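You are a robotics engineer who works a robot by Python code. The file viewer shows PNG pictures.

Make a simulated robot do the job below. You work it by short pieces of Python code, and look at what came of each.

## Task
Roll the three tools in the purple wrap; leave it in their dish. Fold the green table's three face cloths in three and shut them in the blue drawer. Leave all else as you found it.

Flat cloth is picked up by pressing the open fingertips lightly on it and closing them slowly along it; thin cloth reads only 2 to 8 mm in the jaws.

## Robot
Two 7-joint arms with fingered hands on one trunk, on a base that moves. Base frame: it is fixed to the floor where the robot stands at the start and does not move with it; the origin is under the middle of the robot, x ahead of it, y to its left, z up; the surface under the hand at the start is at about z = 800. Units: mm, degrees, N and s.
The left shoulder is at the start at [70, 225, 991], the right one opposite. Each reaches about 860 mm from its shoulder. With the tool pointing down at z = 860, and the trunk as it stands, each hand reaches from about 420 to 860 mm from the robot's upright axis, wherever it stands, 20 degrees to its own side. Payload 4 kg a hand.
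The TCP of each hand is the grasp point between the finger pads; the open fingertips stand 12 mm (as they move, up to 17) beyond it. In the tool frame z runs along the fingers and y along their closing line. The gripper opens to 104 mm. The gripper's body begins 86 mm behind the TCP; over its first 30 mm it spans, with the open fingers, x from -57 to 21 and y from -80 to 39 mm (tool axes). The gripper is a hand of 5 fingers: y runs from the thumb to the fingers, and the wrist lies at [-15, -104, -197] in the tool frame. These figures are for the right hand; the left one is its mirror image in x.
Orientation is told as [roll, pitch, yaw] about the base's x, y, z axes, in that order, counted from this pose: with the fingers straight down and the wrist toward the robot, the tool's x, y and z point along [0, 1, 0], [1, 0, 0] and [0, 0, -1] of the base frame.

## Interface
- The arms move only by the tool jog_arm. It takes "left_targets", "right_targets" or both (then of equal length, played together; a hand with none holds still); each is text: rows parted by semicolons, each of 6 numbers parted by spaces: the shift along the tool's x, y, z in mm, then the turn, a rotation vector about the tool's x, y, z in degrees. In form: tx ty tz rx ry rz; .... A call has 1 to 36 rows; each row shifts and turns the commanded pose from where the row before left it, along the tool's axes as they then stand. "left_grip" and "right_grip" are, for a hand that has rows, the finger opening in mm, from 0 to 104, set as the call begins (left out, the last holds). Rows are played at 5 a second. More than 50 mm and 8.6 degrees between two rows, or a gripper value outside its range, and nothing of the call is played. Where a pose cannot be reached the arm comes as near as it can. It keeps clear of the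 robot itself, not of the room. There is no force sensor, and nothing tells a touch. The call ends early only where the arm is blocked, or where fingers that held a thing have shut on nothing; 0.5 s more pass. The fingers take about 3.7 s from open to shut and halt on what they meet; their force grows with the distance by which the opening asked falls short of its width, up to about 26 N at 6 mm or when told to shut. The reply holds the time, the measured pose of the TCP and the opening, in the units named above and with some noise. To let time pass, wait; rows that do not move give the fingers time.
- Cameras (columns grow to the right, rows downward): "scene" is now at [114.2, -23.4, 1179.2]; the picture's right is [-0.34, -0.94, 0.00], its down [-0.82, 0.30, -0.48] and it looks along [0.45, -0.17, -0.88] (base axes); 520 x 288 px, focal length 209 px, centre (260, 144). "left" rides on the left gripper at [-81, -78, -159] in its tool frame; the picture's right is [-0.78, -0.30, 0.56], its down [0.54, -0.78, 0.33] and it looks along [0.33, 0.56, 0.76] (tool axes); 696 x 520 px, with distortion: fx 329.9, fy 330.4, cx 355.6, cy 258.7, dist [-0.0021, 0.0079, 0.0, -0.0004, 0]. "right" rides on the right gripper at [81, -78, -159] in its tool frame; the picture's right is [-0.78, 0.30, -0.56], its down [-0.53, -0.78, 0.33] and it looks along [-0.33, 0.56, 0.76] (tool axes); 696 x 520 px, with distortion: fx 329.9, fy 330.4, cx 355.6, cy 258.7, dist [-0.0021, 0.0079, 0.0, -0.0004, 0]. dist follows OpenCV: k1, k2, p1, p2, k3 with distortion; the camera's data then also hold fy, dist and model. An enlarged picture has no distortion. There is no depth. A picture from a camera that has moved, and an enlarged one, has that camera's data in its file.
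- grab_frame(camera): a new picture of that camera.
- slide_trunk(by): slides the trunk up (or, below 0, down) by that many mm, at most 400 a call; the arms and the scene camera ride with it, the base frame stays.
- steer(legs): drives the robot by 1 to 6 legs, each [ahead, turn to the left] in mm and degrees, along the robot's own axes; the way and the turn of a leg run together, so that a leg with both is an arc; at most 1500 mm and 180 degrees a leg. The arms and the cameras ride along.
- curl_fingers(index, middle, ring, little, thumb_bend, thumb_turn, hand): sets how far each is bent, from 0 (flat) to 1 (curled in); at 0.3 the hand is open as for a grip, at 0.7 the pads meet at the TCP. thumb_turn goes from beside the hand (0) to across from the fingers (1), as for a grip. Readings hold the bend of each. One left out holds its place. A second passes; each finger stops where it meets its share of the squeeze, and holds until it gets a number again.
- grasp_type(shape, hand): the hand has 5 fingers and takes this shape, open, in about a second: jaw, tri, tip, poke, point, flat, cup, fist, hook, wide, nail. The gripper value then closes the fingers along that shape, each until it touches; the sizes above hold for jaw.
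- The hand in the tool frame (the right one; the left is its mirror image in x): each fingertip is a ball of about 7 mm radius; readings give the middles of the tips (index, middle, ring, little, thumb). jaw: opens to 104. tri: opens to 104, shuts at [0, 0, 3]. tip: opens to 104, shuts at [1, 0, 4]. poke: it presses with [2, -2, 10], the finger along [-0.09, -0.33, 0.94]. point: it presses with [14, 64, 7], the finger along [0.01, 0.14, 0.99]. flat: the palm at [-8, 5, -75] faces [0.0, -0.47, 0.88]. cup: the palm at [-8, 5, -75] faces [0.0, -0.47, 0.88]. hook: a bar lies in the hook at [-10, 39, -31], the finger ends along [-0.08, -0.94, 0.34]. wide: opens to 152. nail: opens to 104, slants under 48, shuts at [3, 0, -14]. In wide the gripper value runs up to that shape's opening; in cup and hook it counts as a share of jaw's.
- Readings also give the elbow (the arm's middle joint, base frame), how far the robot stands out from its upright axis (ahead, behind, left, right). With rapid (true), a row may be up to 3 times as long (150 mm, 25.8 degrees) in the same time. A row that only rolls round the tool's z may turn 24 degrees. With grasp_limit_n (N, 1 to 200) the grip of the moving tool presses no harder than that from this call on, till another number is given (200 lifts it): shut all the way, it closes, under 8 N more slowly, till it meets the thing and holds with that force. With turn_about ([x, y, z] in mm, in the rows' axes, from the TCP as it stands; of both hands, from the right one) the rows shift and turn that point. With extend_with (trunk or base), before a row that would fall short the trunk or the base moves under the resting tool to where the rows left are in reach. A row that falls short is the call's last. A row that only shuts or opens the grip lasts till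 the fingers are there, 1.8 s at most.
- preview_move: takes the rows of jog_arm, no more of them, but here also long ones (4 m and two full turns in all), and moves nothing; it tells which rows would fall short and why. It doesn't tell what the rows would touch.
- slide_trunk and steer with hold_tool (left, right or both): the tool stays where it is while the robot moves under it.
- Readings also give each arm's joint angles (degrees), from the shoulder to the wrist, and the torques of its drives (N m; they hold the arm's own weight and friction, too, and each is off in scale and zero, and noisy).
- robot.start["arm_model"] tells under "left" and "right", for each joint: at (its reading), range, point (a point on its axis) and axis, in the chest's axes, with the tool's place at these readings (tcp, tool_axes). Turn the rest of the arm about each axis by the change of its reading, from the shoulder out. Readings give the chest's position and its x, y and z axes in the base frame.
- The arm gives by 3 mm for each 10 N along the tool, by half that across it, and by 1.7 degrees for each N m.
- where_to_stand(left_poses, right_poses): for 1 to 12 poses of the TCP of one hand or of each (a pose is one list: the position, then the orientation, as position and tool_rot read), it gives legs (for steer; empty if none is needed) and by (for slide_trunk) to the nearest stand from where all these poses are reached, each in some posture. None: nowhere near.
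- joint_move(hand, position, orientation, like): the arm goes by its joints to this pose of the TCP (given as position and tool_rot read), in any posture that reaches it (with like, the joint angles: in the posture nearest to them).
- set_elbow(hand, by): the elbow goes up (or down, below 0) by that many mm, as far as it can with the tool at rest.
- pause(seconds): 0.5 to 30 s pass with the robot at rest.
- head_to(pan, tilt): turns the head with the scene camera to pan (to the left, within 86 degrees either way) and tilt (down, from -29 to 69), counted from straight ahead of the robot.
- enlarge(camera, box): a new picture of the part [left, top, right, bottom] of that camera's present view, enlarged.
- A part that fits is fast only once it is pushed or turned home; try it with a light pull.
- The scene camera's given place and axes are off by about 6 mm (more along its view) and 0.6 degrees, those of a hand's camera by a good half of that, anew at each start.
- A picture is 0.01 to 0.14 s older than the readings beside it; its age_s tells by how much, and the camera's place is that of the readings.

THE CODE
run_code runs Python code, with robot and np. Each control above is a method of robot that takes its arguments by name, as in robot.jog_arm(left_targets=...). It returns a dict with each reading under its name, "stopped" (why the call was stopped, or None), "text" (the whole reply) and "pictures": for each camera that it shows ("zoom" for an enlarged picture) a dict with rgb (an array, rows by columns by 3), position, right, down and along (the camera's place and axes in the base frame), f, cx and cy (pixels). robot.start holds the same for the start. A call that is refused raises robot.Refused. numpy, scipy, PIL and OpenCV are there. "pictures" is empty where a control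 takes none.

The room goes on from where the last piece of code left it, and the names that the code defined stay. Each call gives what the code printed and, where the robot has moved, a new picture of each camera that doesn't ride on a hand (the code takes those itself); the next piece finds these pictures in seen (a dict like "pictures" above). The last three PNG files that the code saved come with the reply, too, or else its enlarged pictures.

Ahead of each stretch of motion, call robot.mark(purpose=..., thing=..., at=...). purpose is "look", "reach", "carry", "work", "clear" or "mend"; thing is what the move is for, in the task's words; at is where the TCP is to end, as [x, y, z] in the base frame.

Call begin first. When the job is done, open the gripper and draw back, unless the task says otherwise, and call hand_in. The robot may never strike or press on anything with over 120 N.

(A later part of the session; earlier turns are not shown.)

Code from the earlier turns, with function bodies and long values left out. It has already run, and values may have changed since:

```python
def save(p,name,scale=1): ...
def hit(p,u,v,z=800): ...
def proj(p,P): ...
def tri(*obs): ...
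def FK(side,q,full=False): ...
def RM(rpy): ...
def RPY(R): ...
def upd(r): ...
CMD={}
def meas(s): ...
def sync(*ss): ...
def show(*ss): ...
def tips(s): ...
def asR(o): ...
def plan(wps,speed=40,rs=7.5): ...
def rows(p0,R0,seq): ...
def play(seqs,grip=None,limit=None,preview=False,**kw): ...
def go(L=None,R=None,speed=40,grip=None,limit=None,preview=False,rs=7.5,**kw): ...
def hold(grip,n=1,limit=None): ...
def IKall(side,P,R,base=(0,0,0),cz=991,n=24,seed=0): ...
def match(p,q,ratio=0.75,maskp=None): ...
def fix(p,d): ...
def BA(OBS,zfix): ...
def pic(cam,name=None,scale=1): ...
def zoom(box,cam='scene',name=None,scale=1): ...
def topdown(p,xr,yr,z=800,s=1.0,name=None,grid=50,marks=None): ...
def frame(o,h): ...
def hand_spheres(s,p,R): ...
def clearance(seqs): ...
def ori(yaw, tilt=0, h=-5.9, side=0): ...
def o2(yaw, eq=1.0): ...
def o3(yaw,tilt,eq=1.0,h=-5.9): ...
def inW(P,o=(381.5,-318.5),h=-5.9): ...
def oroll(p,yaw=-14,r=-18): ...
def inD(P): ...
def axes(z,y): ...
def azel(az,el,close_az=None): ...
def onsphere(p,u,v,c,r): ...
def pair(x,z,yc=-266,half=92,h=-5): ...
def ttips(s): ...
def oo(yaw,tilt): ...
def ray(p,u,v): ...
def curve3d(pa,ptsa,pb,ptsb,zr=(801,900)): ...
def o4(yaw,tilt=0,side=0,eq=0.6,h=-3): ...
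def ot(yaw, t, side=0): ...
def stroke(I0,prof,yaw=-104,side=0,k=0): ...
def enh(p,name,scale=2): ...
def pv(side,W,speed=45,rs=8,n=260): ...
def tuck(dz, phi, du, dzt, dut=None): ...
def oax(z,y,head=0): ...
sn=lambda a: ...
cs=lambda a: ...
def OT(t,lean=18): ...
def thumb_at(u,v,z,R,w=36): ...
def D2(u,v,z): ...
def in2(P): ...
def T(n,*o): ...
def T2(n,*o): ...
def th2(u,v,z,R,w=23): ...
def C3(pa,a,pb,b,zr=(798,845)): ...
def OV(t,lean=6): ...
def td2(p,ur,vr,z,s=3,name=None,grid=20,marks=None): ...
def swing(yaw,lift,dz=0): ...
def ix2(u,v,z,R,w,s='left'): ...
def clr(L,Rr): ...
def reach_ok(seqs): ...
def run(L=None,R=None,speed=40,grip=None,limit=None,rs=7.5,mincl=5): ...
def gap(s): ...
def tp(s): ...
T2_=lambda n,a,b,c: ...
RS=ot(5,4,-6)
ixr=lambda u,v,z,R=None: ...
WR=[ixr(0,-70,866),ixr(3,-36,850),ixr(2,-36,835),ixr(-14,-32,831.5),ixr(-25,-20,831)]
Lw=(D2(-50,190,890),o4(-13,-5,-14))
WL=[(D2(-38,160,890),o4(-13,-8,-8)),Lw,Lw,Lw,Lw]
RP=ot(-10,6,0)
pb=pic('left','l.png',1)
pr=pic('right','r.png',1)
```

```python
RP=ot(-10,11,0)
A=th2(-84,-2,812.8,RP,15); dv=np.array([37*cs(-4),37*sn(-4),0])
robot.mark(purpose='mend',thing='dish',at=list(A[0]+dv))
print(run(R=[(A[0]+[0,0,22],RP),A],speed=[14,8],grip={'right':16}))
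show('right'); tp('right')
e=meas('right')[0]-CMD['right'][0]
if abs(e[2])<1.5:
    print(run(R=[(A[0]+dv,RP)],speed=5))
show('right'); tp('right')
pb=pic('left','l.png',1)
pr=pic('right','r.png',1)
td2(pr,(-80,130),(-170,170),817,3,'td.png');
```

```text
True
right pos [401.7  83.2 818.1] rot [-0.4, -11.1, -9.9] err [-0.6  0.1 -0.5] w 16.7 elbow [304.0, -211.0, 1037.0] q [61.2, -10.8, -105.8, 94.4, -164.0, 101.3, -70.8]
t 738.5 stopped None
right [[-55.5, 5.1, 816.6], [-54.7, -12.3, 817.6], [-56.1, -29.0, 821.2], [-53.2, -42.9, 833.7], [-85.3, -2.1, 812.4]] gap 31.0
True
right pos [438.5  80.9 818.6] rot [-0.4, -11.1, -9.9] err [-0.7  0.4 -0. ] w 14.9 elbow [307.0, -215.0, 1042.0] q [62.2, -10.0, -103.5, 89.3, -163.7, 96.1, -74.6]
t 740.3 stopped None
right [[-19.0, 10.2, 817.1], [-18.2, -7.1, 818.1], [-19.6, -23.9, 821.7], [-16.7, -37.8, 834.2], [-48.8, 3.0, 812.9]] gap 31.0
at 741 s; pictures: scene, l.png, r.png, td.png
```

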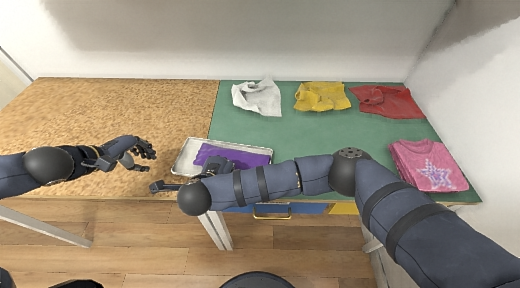

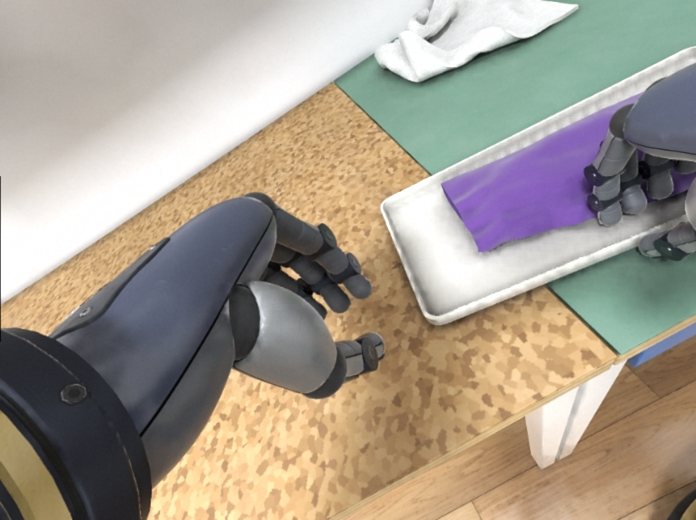

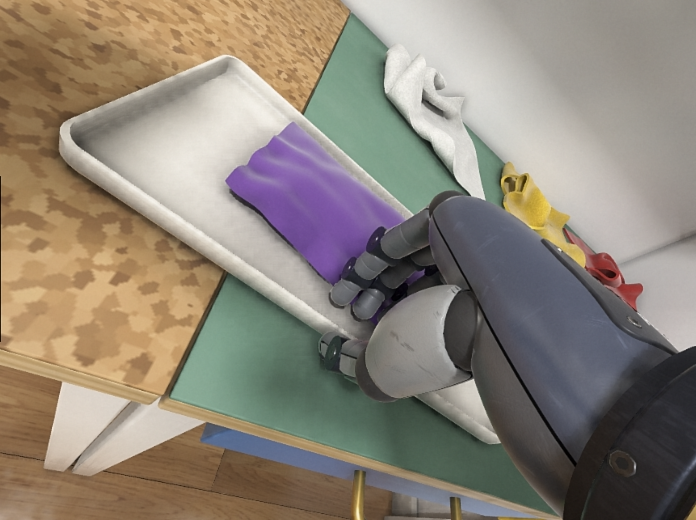

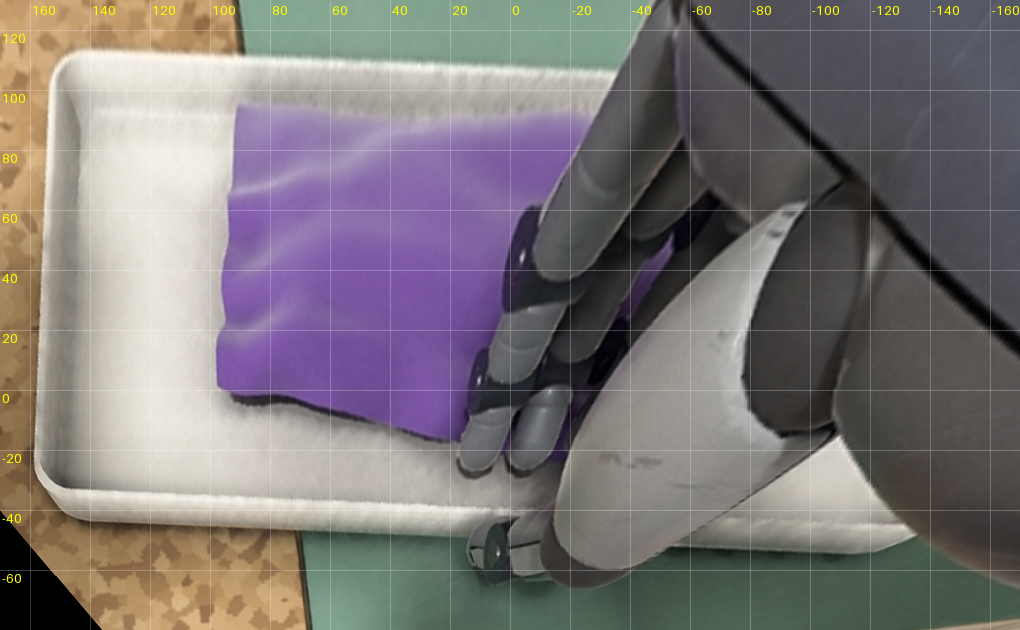

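```python
p=CMD['right'][0]+np.array([5.5,0,0])
Rpark=(D2(-20,-235,885),ot(10,5,12))
print(run(R=[(p,RP),(p+[-2,0,14],RP),(p+[-8,-25,48],RP),Rpark],speed=[5,10,18,35]))
show('right')
pb=pic('left','l.png',1)
pr=pic('right','r.png',1)
zs=zoom([160,120,290,210],'scene','zs.png',2)
```

```text
True
right pos [ 403.8 -155.7  884.7] rot [12.0, -4.9, 9.9] err [-0.4 -0.2 -0.3] w 15.1 elbow [193.0, -517.0, 1134.0] q [75.1, 49.9, -102.2, 129.8, -153.0, 54.8, -95.6]
t 744.1 stopped None
at 744 s; pictures: scene, l.png, r.png, zs.png
```

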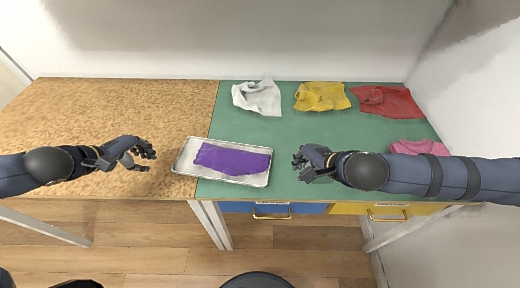

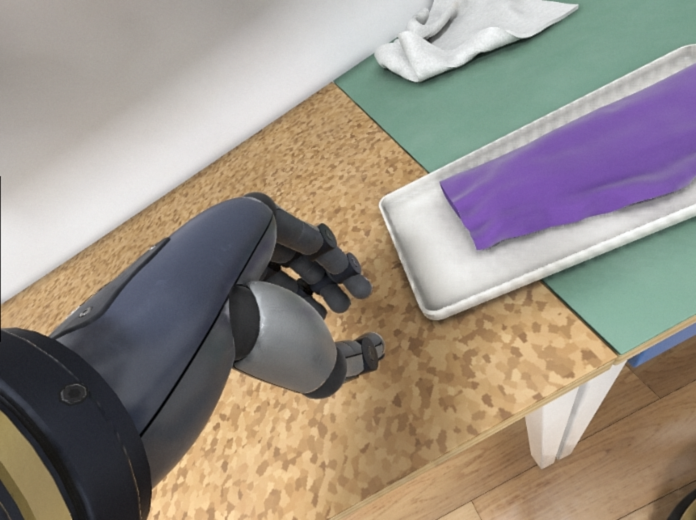

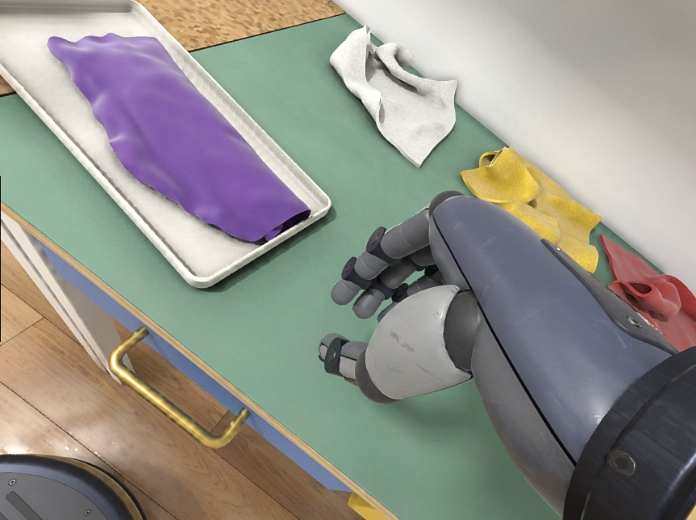

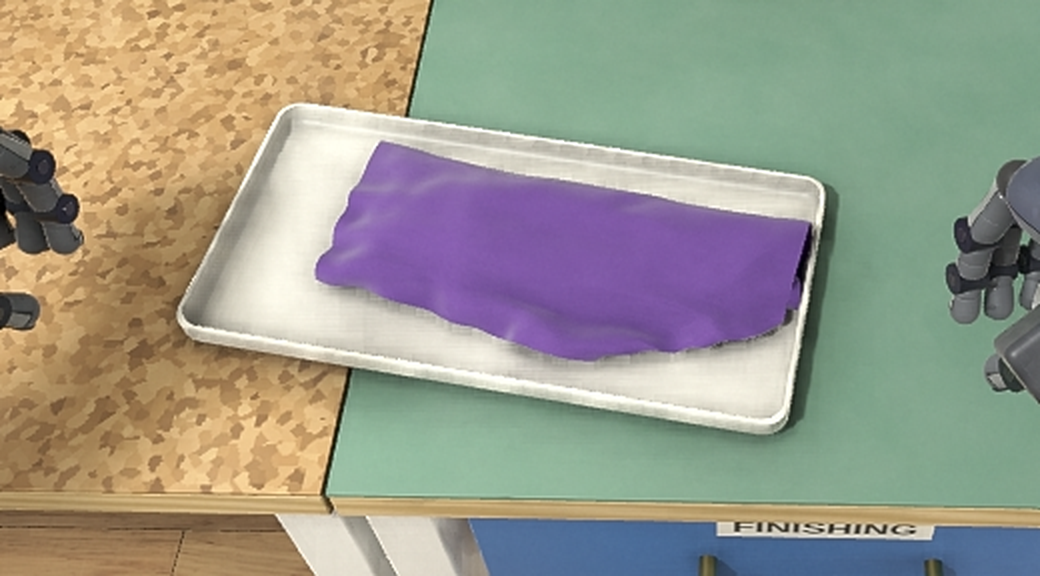

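```python
def line2(a,b,c,d):
    a,b,c,d=[np.array(x[:2],float) for x in (a,b,c,d)]
    t=np.linalg.solve(np.stack([b-a,c-d],1),c-a); return a+t[0]*(b-a)
H=lambda x,y,z=817: hit(zs,x/2,y/2,z)
far=(H(330,106),H(790,172)); near=(H(220,335),H(750,424)); lef=(H(272,122),H(186,296)); rig=(H(825,200),H(793,405))
cs_=[line2(*far,*lef),line2(*far,*rig),line2(*near,*rig),line2(*near,*lef)]
print(np.round(cs_,1),np.mean(cs_,0).round(1))
for a,b in (far,near): print(np.degrees(np.arctan2(-(a-b)[0],(a-b)[1])))
C2=np.mean(cs_,0); H2=float(np.mean([np.degrees(np.arctan2(-(a-b)[0],(a-b)[1])) for a,b in (far,near)]))
print(C2,H2)
td2(zs,(-90,90),(-170,170),815,3,'td.png');
zr=zoom([220,170,340,260],'right','zr.png',1)
zl=zoom([420,160,540,260],'left','zl.png',1)
```

```text
[[ 620.   199.2]
 [ 545.  -102.8]
 [ 397.1  -68.1]
 [ 473.3  233.3]] [508.8  65.4]
-13.942093765940381
-14.193303072508671
[508.8  65.4] -14.067698419224527
at 744 s; pictures: td.png, zr.png, zl.png
```

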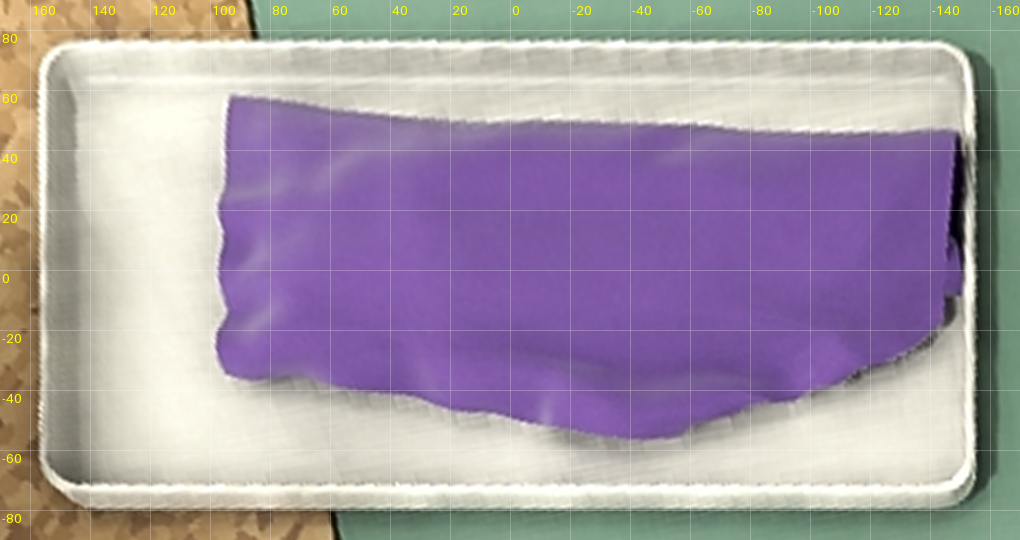

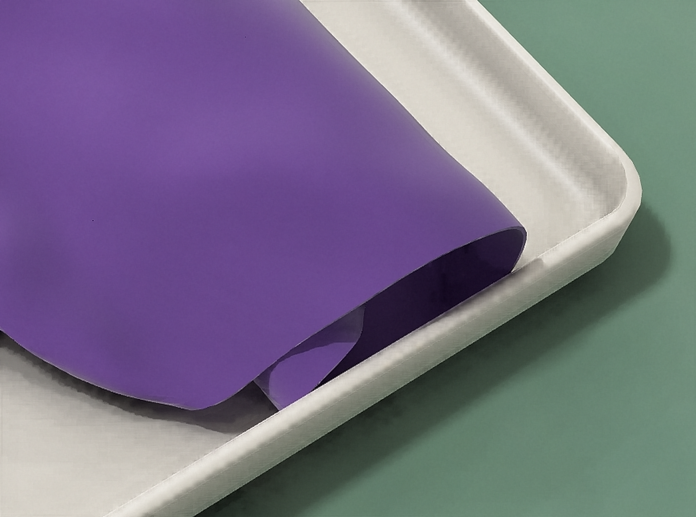

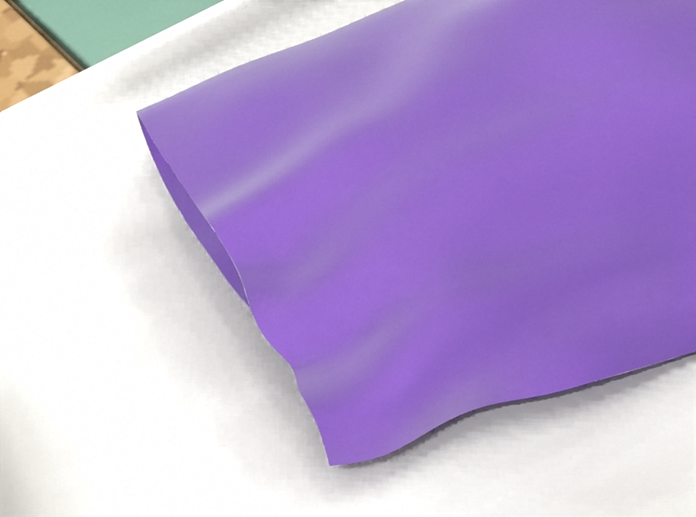

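```python
OT=ot(-14.5,-1,-3)
W=[(D2(-20,120,890),ot(-14,2,-8)),(D2(20,25,872),OT),(D2(23,16,850),OT)]
robot.mark(purpose='reach',thing='purple wrap',at=list(D2(23,16,819)))
print(run(L=W,speed=[35,30,16],grip={'left':60}))
show('left'); tp('left')
pb=pic('left','l.png',1)
pr=pic('right','r.png',1)
zs=zoom([160,115,290,205],'scene','zs.png',2)
td2(pb,(-90,90),(-170,170),820,3,'td.png',marks=[in2(t) for t in tips('left')]);
```

```text
True
left pos [536.5  74.7 849.3] rot [-3.3, 0.8, -14.8] err [ 1.5 -0.6 -0.7] w 58.9 elbow [327.0, 409.0, 1100.0] q [63.7, 51.3, -85.2, 111.9, 36.7, -61.2, 67.9]
t 746.1 stopped None
left [[61.5, 9.7, 845.7], [62.0, 25.8, 844.0], [61.7, 43.3, 847.6], [64.5, 58.5, 858.5], [-13.8, 15.8, 846.7]] gap 75.6
at 746 s; pictures: scene, r.png, zs.png, td.png
```

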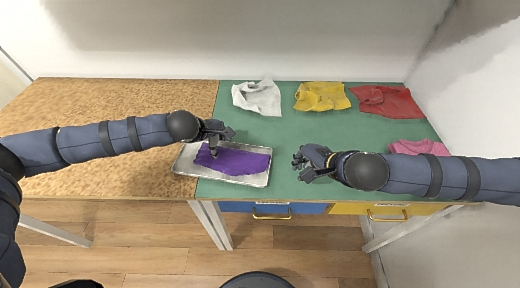

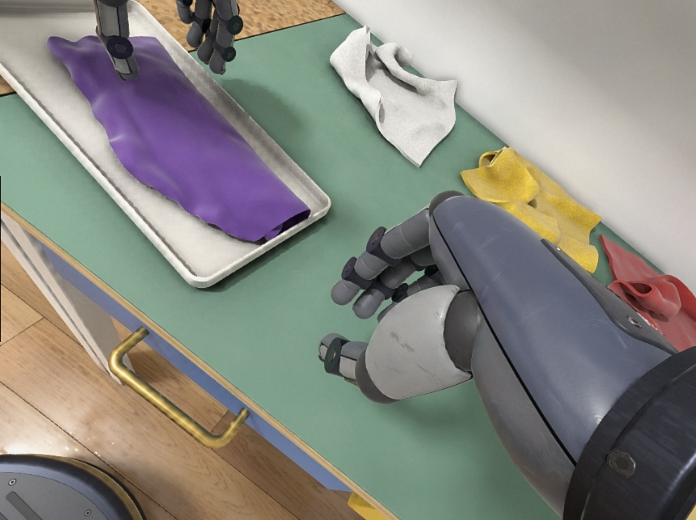

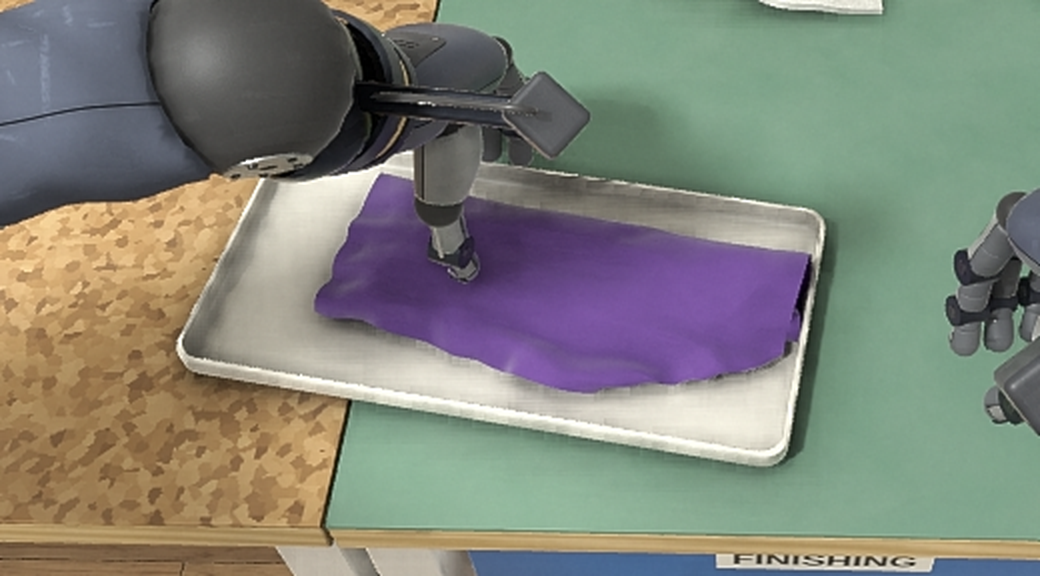

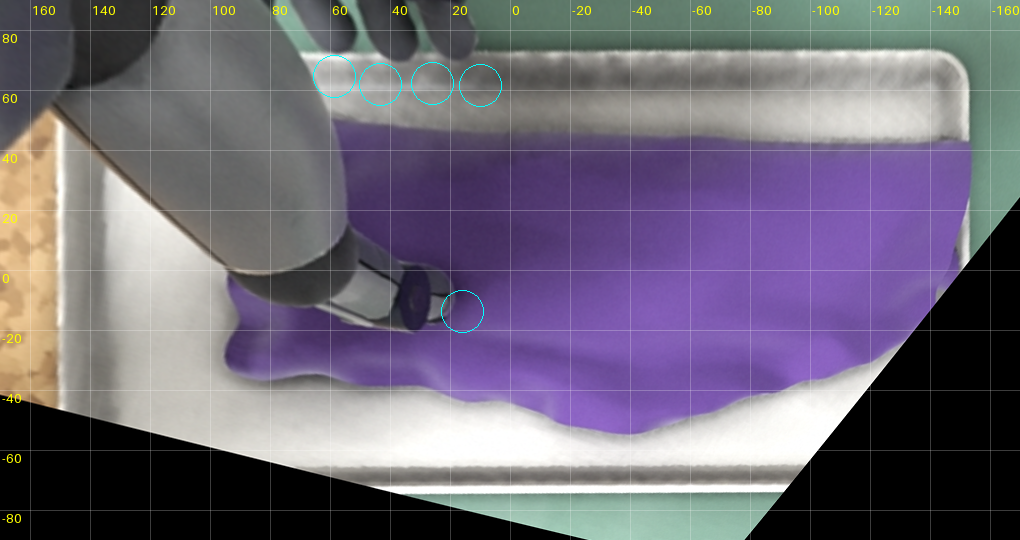

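```python
print(run(L=[(D2(17.5,16,842),OT),(D2(17.5,16,828),OT)],speed=7))
show('left'); tp('left')
e=meas('left')[0]-CMD['left'][0]
if e[2]<1.5:
    print(run(L=[(D2(17.5,16,820),OT)],speed=4))
    show('left'); tp('left')
pb=pic('left','l.png',1)
zr=zoom([20,10,340,250],'right','zr.png',1)
zs=zoom([160,115,290,205],'scene','zs.png',2)
```

```text
True
left pos [530.3  76.3 827.4] rot [-3.3, 0.8, -14.8] err [ 0.6 -0.4 -0.6] w 59.2 elbow [323.0, 409.0, 1090.0] q [60.8, 51.1, -85.8, 111.1, 33.4, -59.5, 69.2]
t 747.4 stopped None
left [[55.1, 9.8, 823.8], [55.6, 25.9, 822.1], [55.3, 43.3, 825.7], [58.1, 58.6, 836.6], [-21.1, 16.1, 824.7]] gap 76.5
True
left pos [530.6  76.5 820.1] rot [-3.3, 0.7, -14.8] err [ 0.9 -0.2  0.1] w 59.6 elbow [322.0, 408.0, 1086.0] q [60.0, 50.8, -85.9, 110.4, 32.4, -58.7, 69.5]
t 748.3 stopped None
left [[55.4, 10.0, 816.6], [55.9, 26.2, 814.8], [55.5, 43.6, 818.4], [58.3, 58.8, 829.3], [-19.5, 16.4, 817.7]] gap 75.2
at 748 s; pictures: scene, l.png, zr.png, zs.png
```

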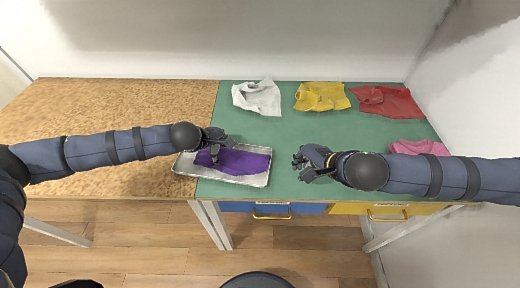

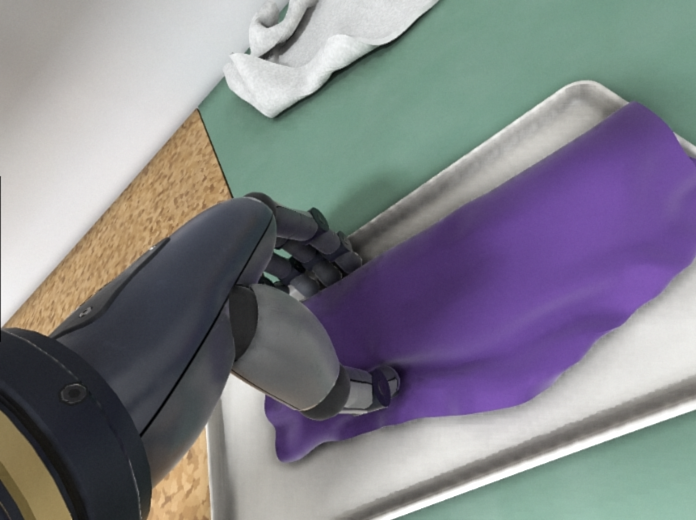

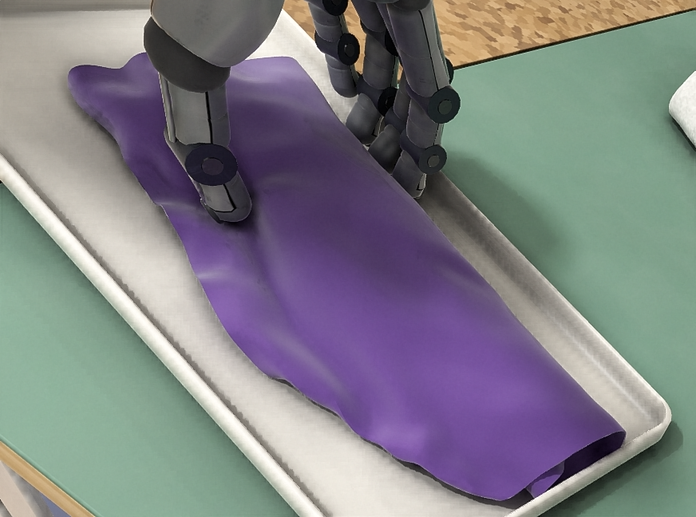

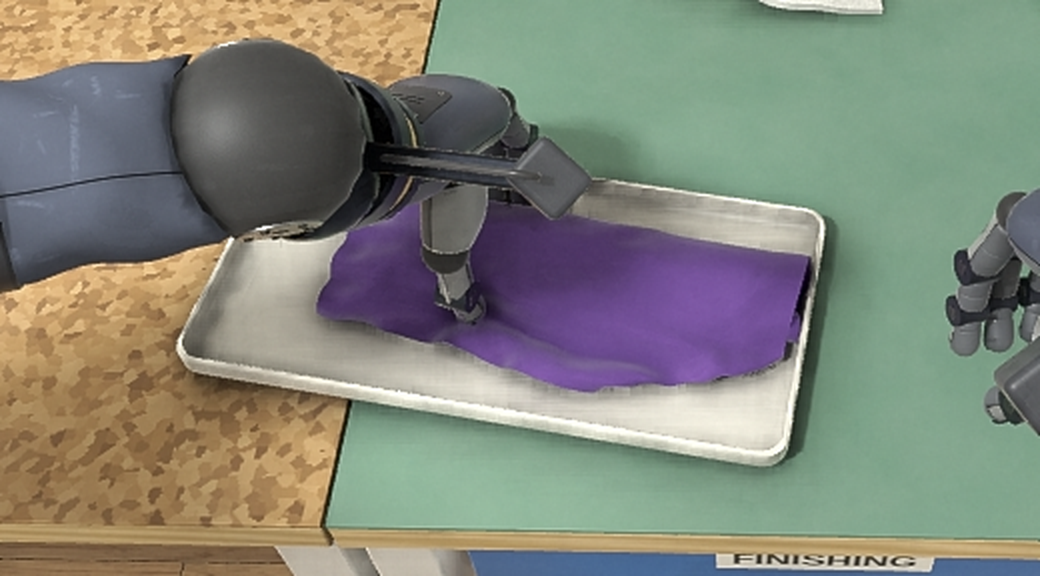

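```python
OT=ot(-14.5,0.5,-1)
print(run(L=[(D2(17.5,16,818),OT)],speed=2))
show('left'); tp('left')
e=meas('left')[0]-CMD['left'][0]
if e[2]<1.5:
    hold({'left':30},9,22)
    show('left'); tp('left')
pb=pic('left','l.png',1)
zr=zoom([20,10,340,250],'right','zr.png',1)
zs=zoom([160,115,290,205],'scene','zs.png',2)
```

```text
True
left pos [530.3  75.6 817.3] rot [-1.2, -0.6, -14.8] err [ 0.6 -1.1 -0.7] w 59.6 elbow [323.0, 404.0, 1082.0] q [59.4, 50.0, -86.3, 110.9, 28.9, -60.8, 70.7]
t 749.0 stopped None
left [[55.4, 9.2, 814.4], [55.9, 25.3, 813.3], [55.5, 42.8, 817.5], [58.0, 57.4, 829.0], [-19.5, 15.6, 814.0]] gap 75.2
left pos [530.   75.8 818.2] rot [-1.2, -0.3, -14.8] err [ 0.3 -0.9  0.2] w 46.8 elbow [324.0, 404.0, 1083.0] q [59.6, 50.0, -86.3, 110.9, 29.4, -60.8, 70.5]
t 751.4 stopped None
left [[49.4, 8.5, 813.7], [50.0, 25.4, 814.9], [49.4, 42.4, 818.1], [44.4, 57.7, 829.6], [-17.4, 15.0, 815.4]] gap 67.1
at 752 s; pictures: scene, l.png, zr.png, zs.png
```

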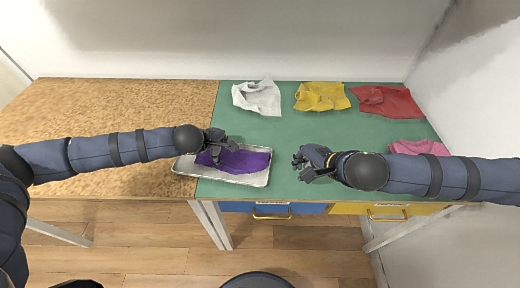

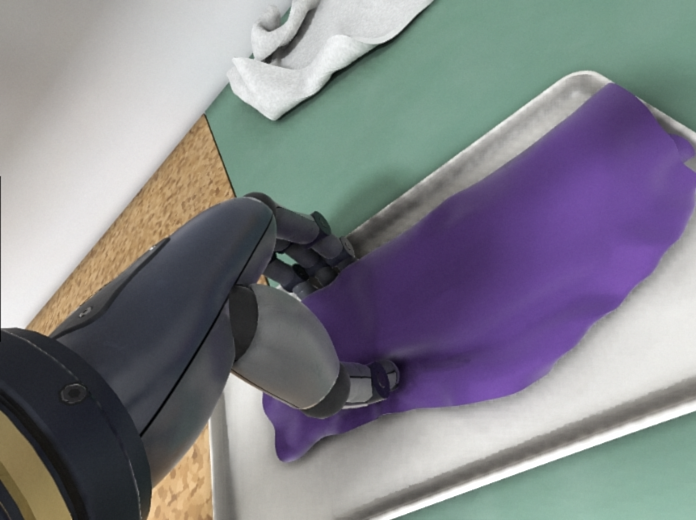

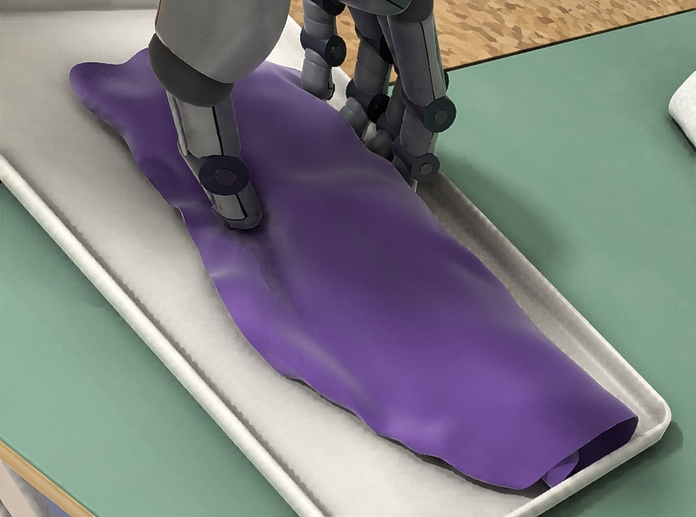

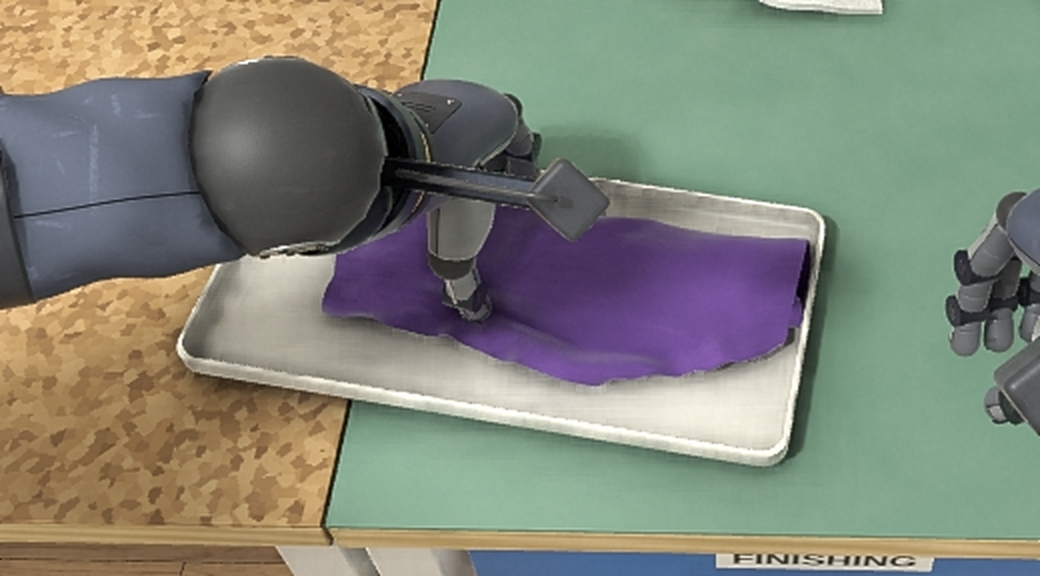

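```python
robot.mark(purpose='work',thing='purple wrap',at=list(D2(17.5,22,830)))
print(run(L=[(D2(17.5,17,824),OT),(D2(17.5,22,831),OT)],speed=4))
show('left'); tp('left')
pb=pic('left','l.png',1)
zr=zoom([20,0,340,250],'right','zr.png',1)
zs=zoom([160,115,290,205],'scene','zs.png',2)
```

```text
True
left pos [532.1  82.3 830. ] rot [-1.2, -0.2, -14.7] err [ 0.9 -0.2 -1. ] w 46.4 elbow [321.0, 410.0, 1090.0] q [60.6, 51.4, -85.6, 112.1, 31.4, -61.3, 69.2]
t 753.2 stopped None
left [[49.8, 15.4, 825.4], [50.4, 32.2, 826.7], [49.8, 49.2, 829.8], [44.8, 64.6, 841.4], [-16.5, 21.0, 826.8]] gap 66.6
at 754 s; pictures: scene, l.png, zr.png, zs.png
```

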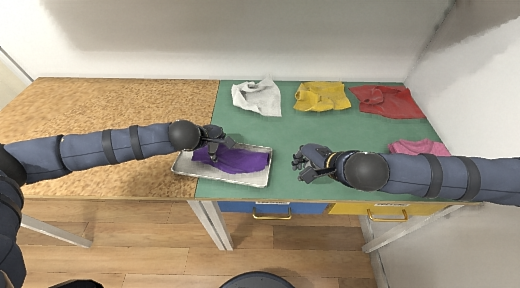

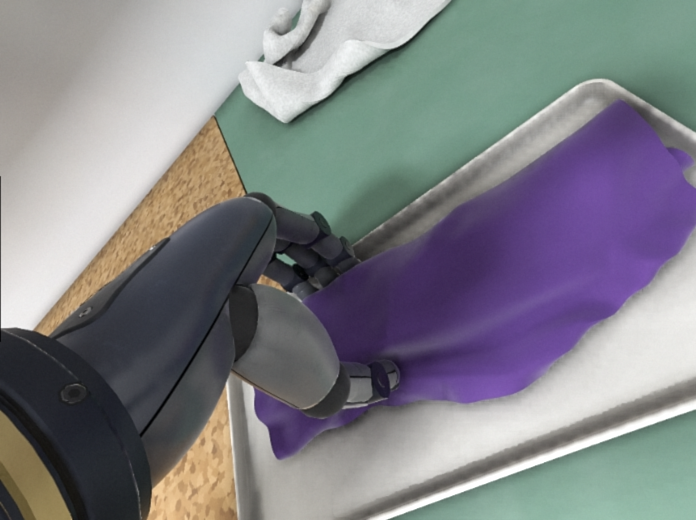

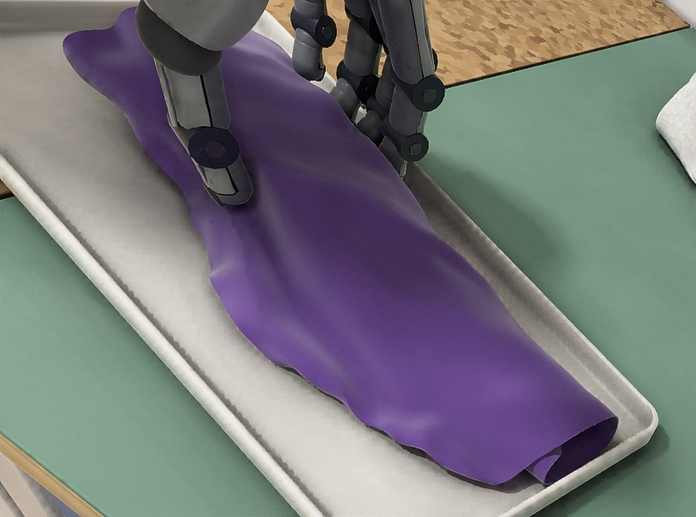

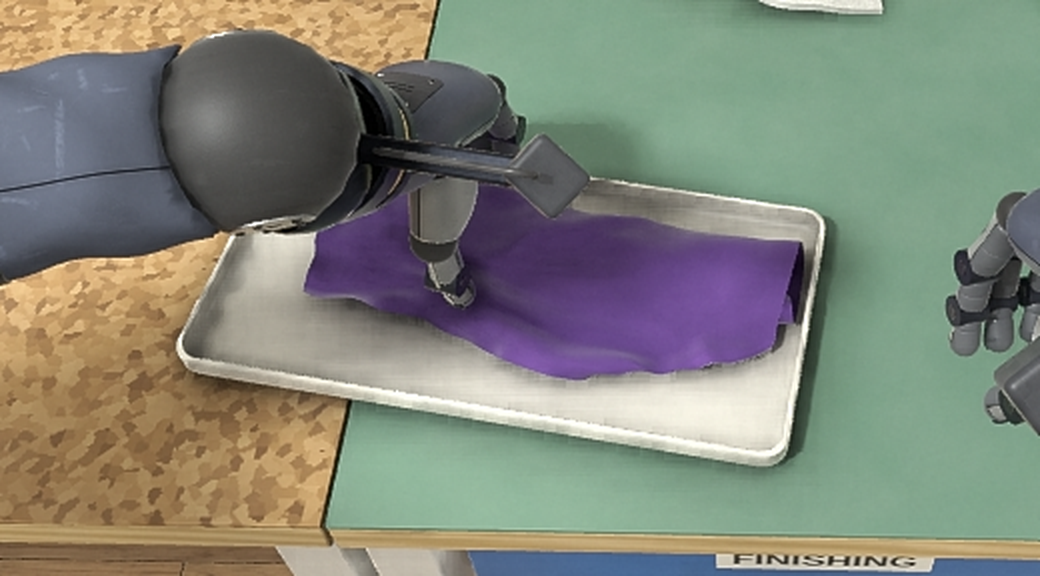

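```python
print(run(L=[(D2(17.5,28,847),OT)],speed=5))
show('left'); tp('left')
pb=pic('left','l.png',1)
zr=zoom([0,0,340,255],'right','zr.png',1)
zs=zoom([160,115,290,205],'scene','zs.png',2)
```

```text
True
left pos [533.4  87.6 846.4] rot [-1.0, -0.5, -14.7] err [ 0.8 -0.7 -0.6] w 46.3 elbow [320.0, 416.0, 1097.0] q [61.9, 52.8, -84.6, 113.7, 33.2, -62.4, 68.1]
t 756.4 stopped None
left [[49.8, 20.8, 842.0], [50.4, 37.7, 843.3], [49.3, 55.8, 846.7], [44.7, 70.0, 858.1], [-16.6, 26.5, 843.0]] gap 66.6
at 756 s; pictures: scene, l.png, zr.png, zs.png
```

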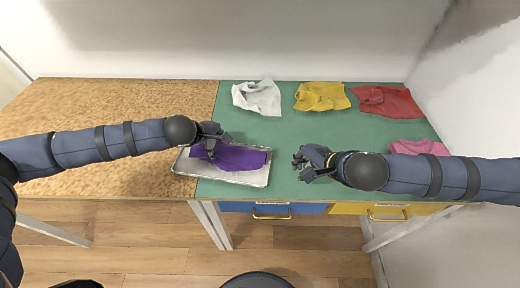

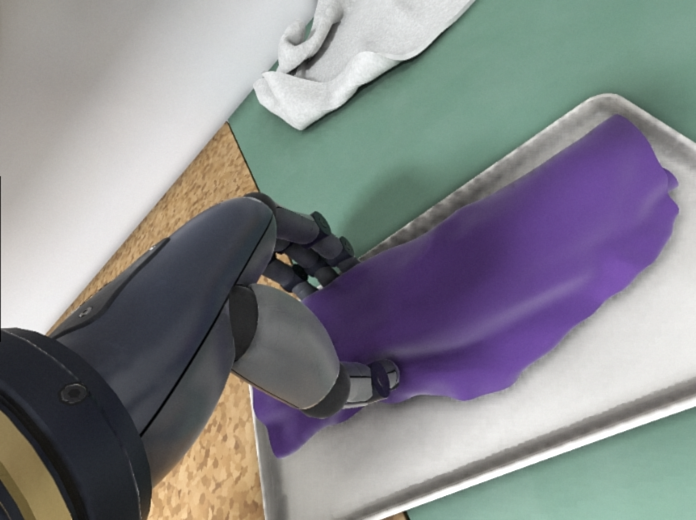

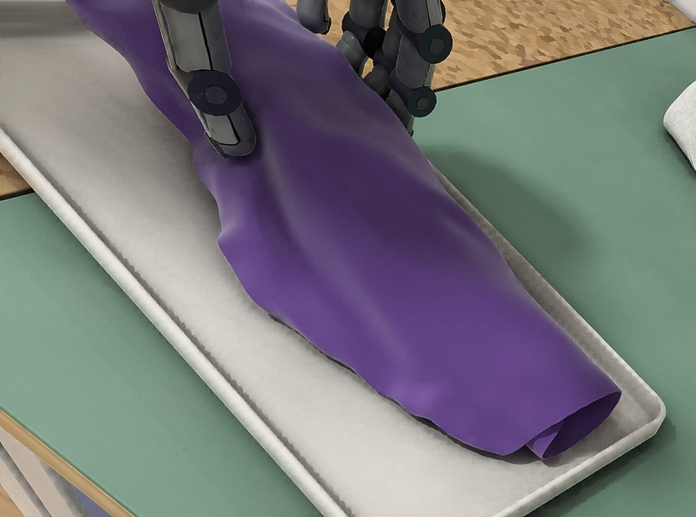

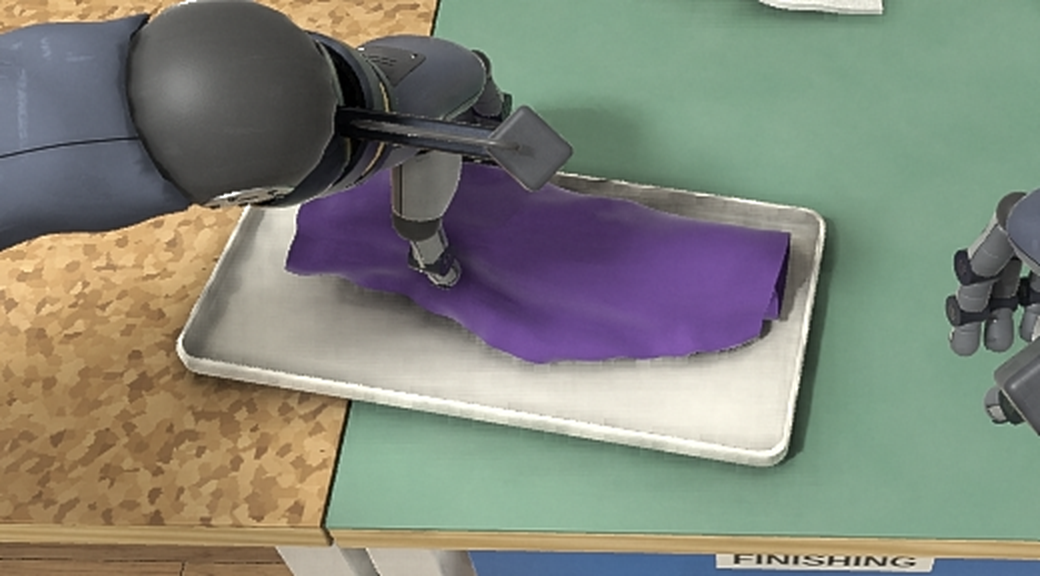

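```python
T('right end top far',(pb,622,116),(zr,620,395),(zs,790/2,232/2))
T('right tail corner',(pb,678,208),(zr,512,455),(zs,762/2,340/2))
T('left tail corner',(pb,275,457),(zs,287/2,268/2))
T('inner right',(pb,677,184),(zr,542,459),(zs,778/2,319/2))
print('tail edge'); C3(zr,[(190,140),(198,175),(215,205),(218,240),(240,285),(270,318),(330,355),(400,405),(460,445)],pb,[(310,437),(350,420),(395,400),(430,395),(465,401),(510,387),(545,353),(590,315),(635,275),(665,240),(678,208)],(803,850))
```

```text
right end top far [518.4 -80.3 831.7] [0.9, 1.3, 2.1] [  44.7 -139.   831.7]
right tail corner [472.7 -61.6 809.5] [1.9, 1.0, 2.5] [  -4.2 -132.   809.5]
left tail corner [502.3 172.  851.1] [1.5, 1.5] [-32.2 101.8 851.1]
inner right [481.4 -71.2 810.4] [1.3, 1.0, 0.7] [   6.6 -139.2  810.4]
tail edge
[([-30, 31, 838], '0.3'), ([-25, 41, 815], '0.0'), ([-31, 18, 820], '0.1'), ([-38, 4, 816], '0.1'), ([-42, -14, 810], '0.4'), ([-40, -30, 807], '0.5'), ([-32, -56, 808], '0.3'), ([-24, -87, 806], '0.4'), ([-14, -113, 803], '0.1')]
at 756 s; pictures: none, as the robot has not moved
```

```python
OT2=ot(-14.5,2,-8); OT3=ot(-14.5,16,-9)
print(run(L=[(D2(18,29,862),OT2),(D2(20,29,868),OT3)],speed=5,rs=3))
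show('left'); tp('left')
pb=pic('left','l.png',1)
pr=pic('right'); zr=zoom([0,0,340,255],'right','zr.png',1)
zs=zoom([160,110,290,200],'scene','zs.png',2)
```

```text
True
left pos [536.   88.5 867.4] rot [-9.2, -16.1, -14.5] err [ 0.7 -0.2 -0.6] w 46.3 elbow [279.0, 450.0, 1092.0] q [53.3, 60.7, -81.0, 120.1, 11.9, -48.8, 82.0]
t 758.4 stopped None
left [[51.9, 21.9, 872.5], [52.7, 38.7, 871.6], [51.4, 57.2, 871.9], [44.5, 72.8, 879.6], [-12.1, 27.4, 855.0]] gap 66.6
at 759 s; pictures: scene, l.png, zr.png, zs.png
```

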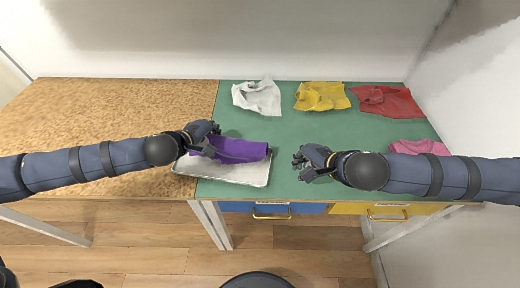

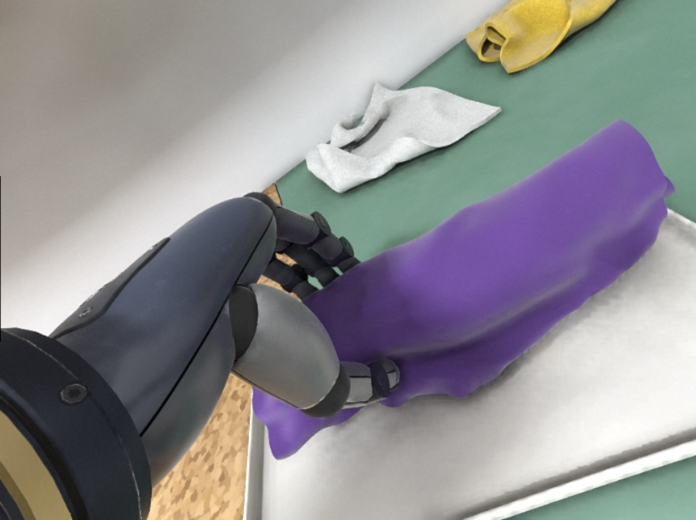

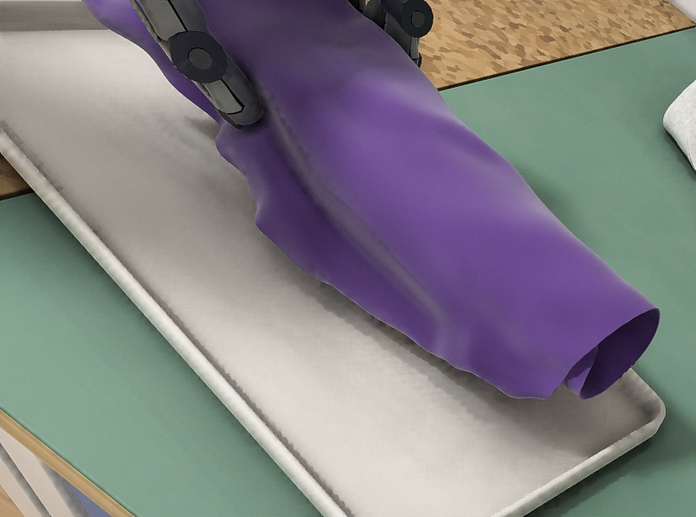

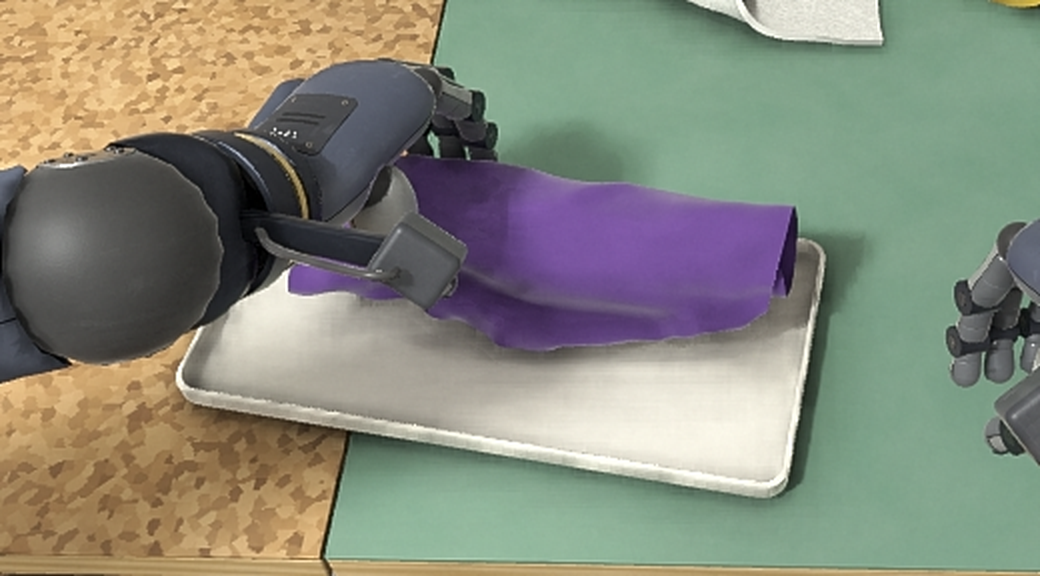

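```python
OT4=ot(-14.5,40,-7)
print(run(L=[(D2(26,29,870),OT4)],speed=5,rs=3))
show('left'); tp('left')
pb=pic('left','l.png',1)
pr=pic('right'); zr=zoom([0,0,340,255],'right','zr.png',1)
zs=zoom([160,110,290,200],'scene','zs.png',2)
```

```text
True
left pos [541.3  86.5 869.4] rot [-7.4, -40.0, -14.6] err [ 0.2 -0.7 -0.6] w 46.1 elbow [242.0, 451.0, 1044.0] q [33.9, 59.1, -74.2, 118.9, -37.1, -48.8, 104.8]
t 760.8 stopped None
left [[51.8, 22.1, 886.7], [53.7, 38.2, 886.4], [52.1, 56.6, 886.6], [42.3, 72.0, 891.1], [1.4, 26.8, 844.7]] gap 65.8
at 761 s; pictures: scene, l.png, zr.png, zs.png
```

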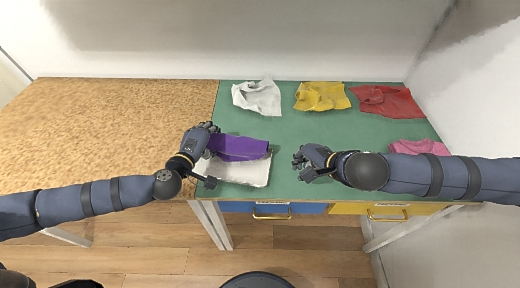

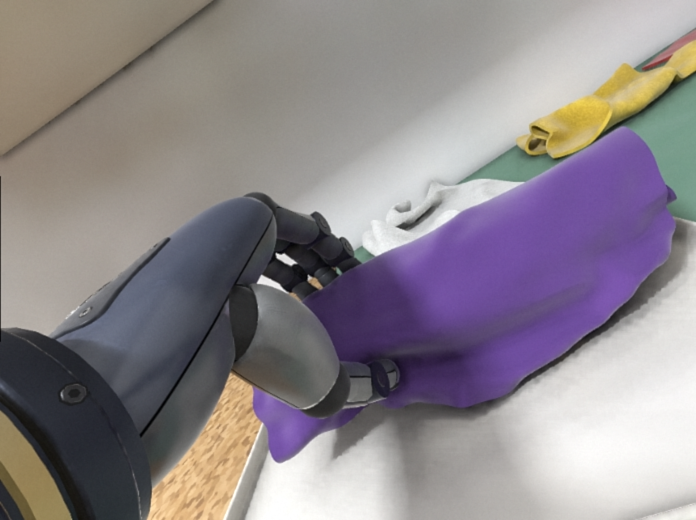

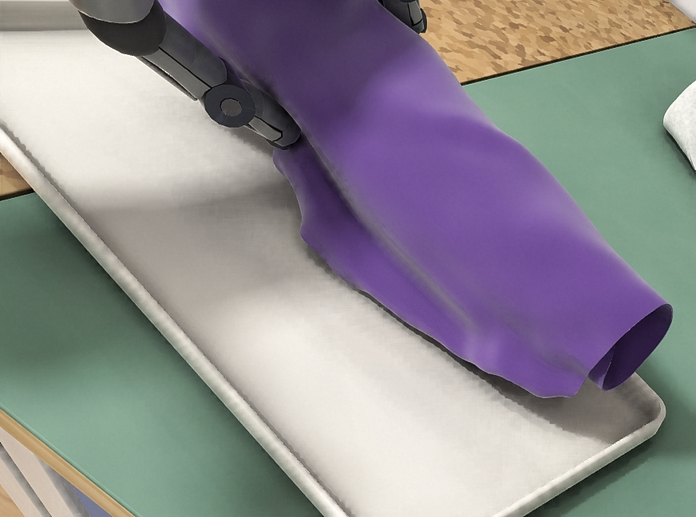

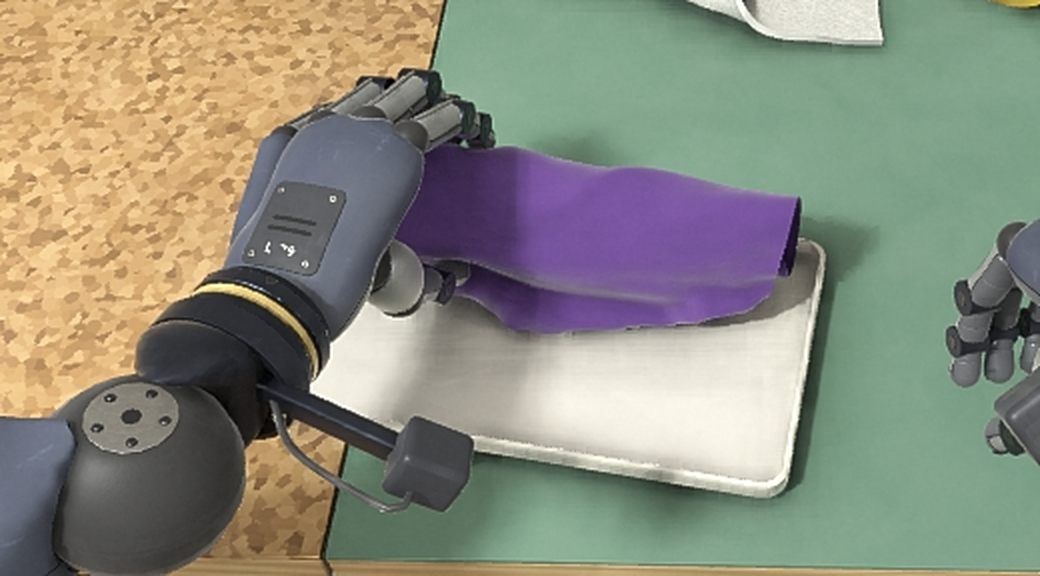

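```python
T('right end top far',(pb,622,127),(zr,668,304),(zs,799/2,197/2))
T('right tail corner',(pb,672,250),(zr,570,397),(zs,768/2,300/2))
T('inner right',(pb,677,197),(zr,606,391),(zs,790/2,275/2))
EP=[(310,439),(350,420),(395,404),(430,403),(465,408),(510,392),(545,365),(600,325),(635,290),(660,265),(672,250)]
print('tail edge'); C3(zr,[(273,160),(295,195),(302,238),(335,272),(380,303),(430,338),(480,370),(530,393)],pb,EP,(803,850))
print('left corner ray',[np.round(in2(hit(pb,278,461,z)),0).tolist() for z in (825,835,845)])
```

```text
right end top far [522.3 -82.2 882.4] [0.5, 0.6, 0.9] [  48.9 -139.9  882.4]
right tail corner [504.3 -65.6 822. ] [3.0, 2.8, 1.2] [  27.4 -128.2  822. ]
inner right [503.8 -78.1 843. ] [0.5, 0.6, 1.1] [  30.  -140.4  843. ]
tail edge
[([2, 34, 823], '0.3'), ([3, 20, 816], '0.4'), ([-8, 0, 812], '0.2'), ([-4, -16, 806], '0.4'), ([5, -35, 803], '3.0'), ([11, -60, 803], '1.1'), ([12, -91, 813], '0.1'), ([14, -118, 825], '0.2')]
left corner ray [[-4.0, 111.0, 825.0], [-15.0, 99.0, 835.0], [-27.0, 88.0, 845.0]]
at 761 s; pictures: none, as the robot has not moved
```

```python
Pc=CMD['left'][0]; du=D2(1,0,0)-D2(0,0,0); dvv=D2(0,1,0)-D2(0,0,0); dz=np.array([0,0,1.])
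print(run(L=[(Pc-12*du-3*dz,OT4),(Pc-24*du-11*dz,ot(-14.5,41,-5))],speed=4,rs=3))
show('left'); tp('left')
pb=pic('left','l.png',1)
pr=pic('right'); zr=zoom([0,0,340,255],'right','zr.png',1)
zs=zoom([160,110,290,200],'scene','zs.png',2)
```

```text
True
left pos [518.9  92.3 858.2] rot [-4.9, -41.0, -14.7] err [ 1.1 -0.8 -0.8] w 45.9 elbow [233.0, 453.0, 1040.0] q [31.1, 59.3, -76.5, 120.7, -42.7, -53.8, 106.1]
t 762.7 stopped None
left [[28.6, 22.4, 875.8], [30.0, 38.5, 876.0], [28.2, 56.1, 876.7], [17.6, 71.8, 881.6], [-21.3, 27.1, 833.0]] gap 65.9
at 763 s; pictures: scene, l.png, zr.png, zs.png
```

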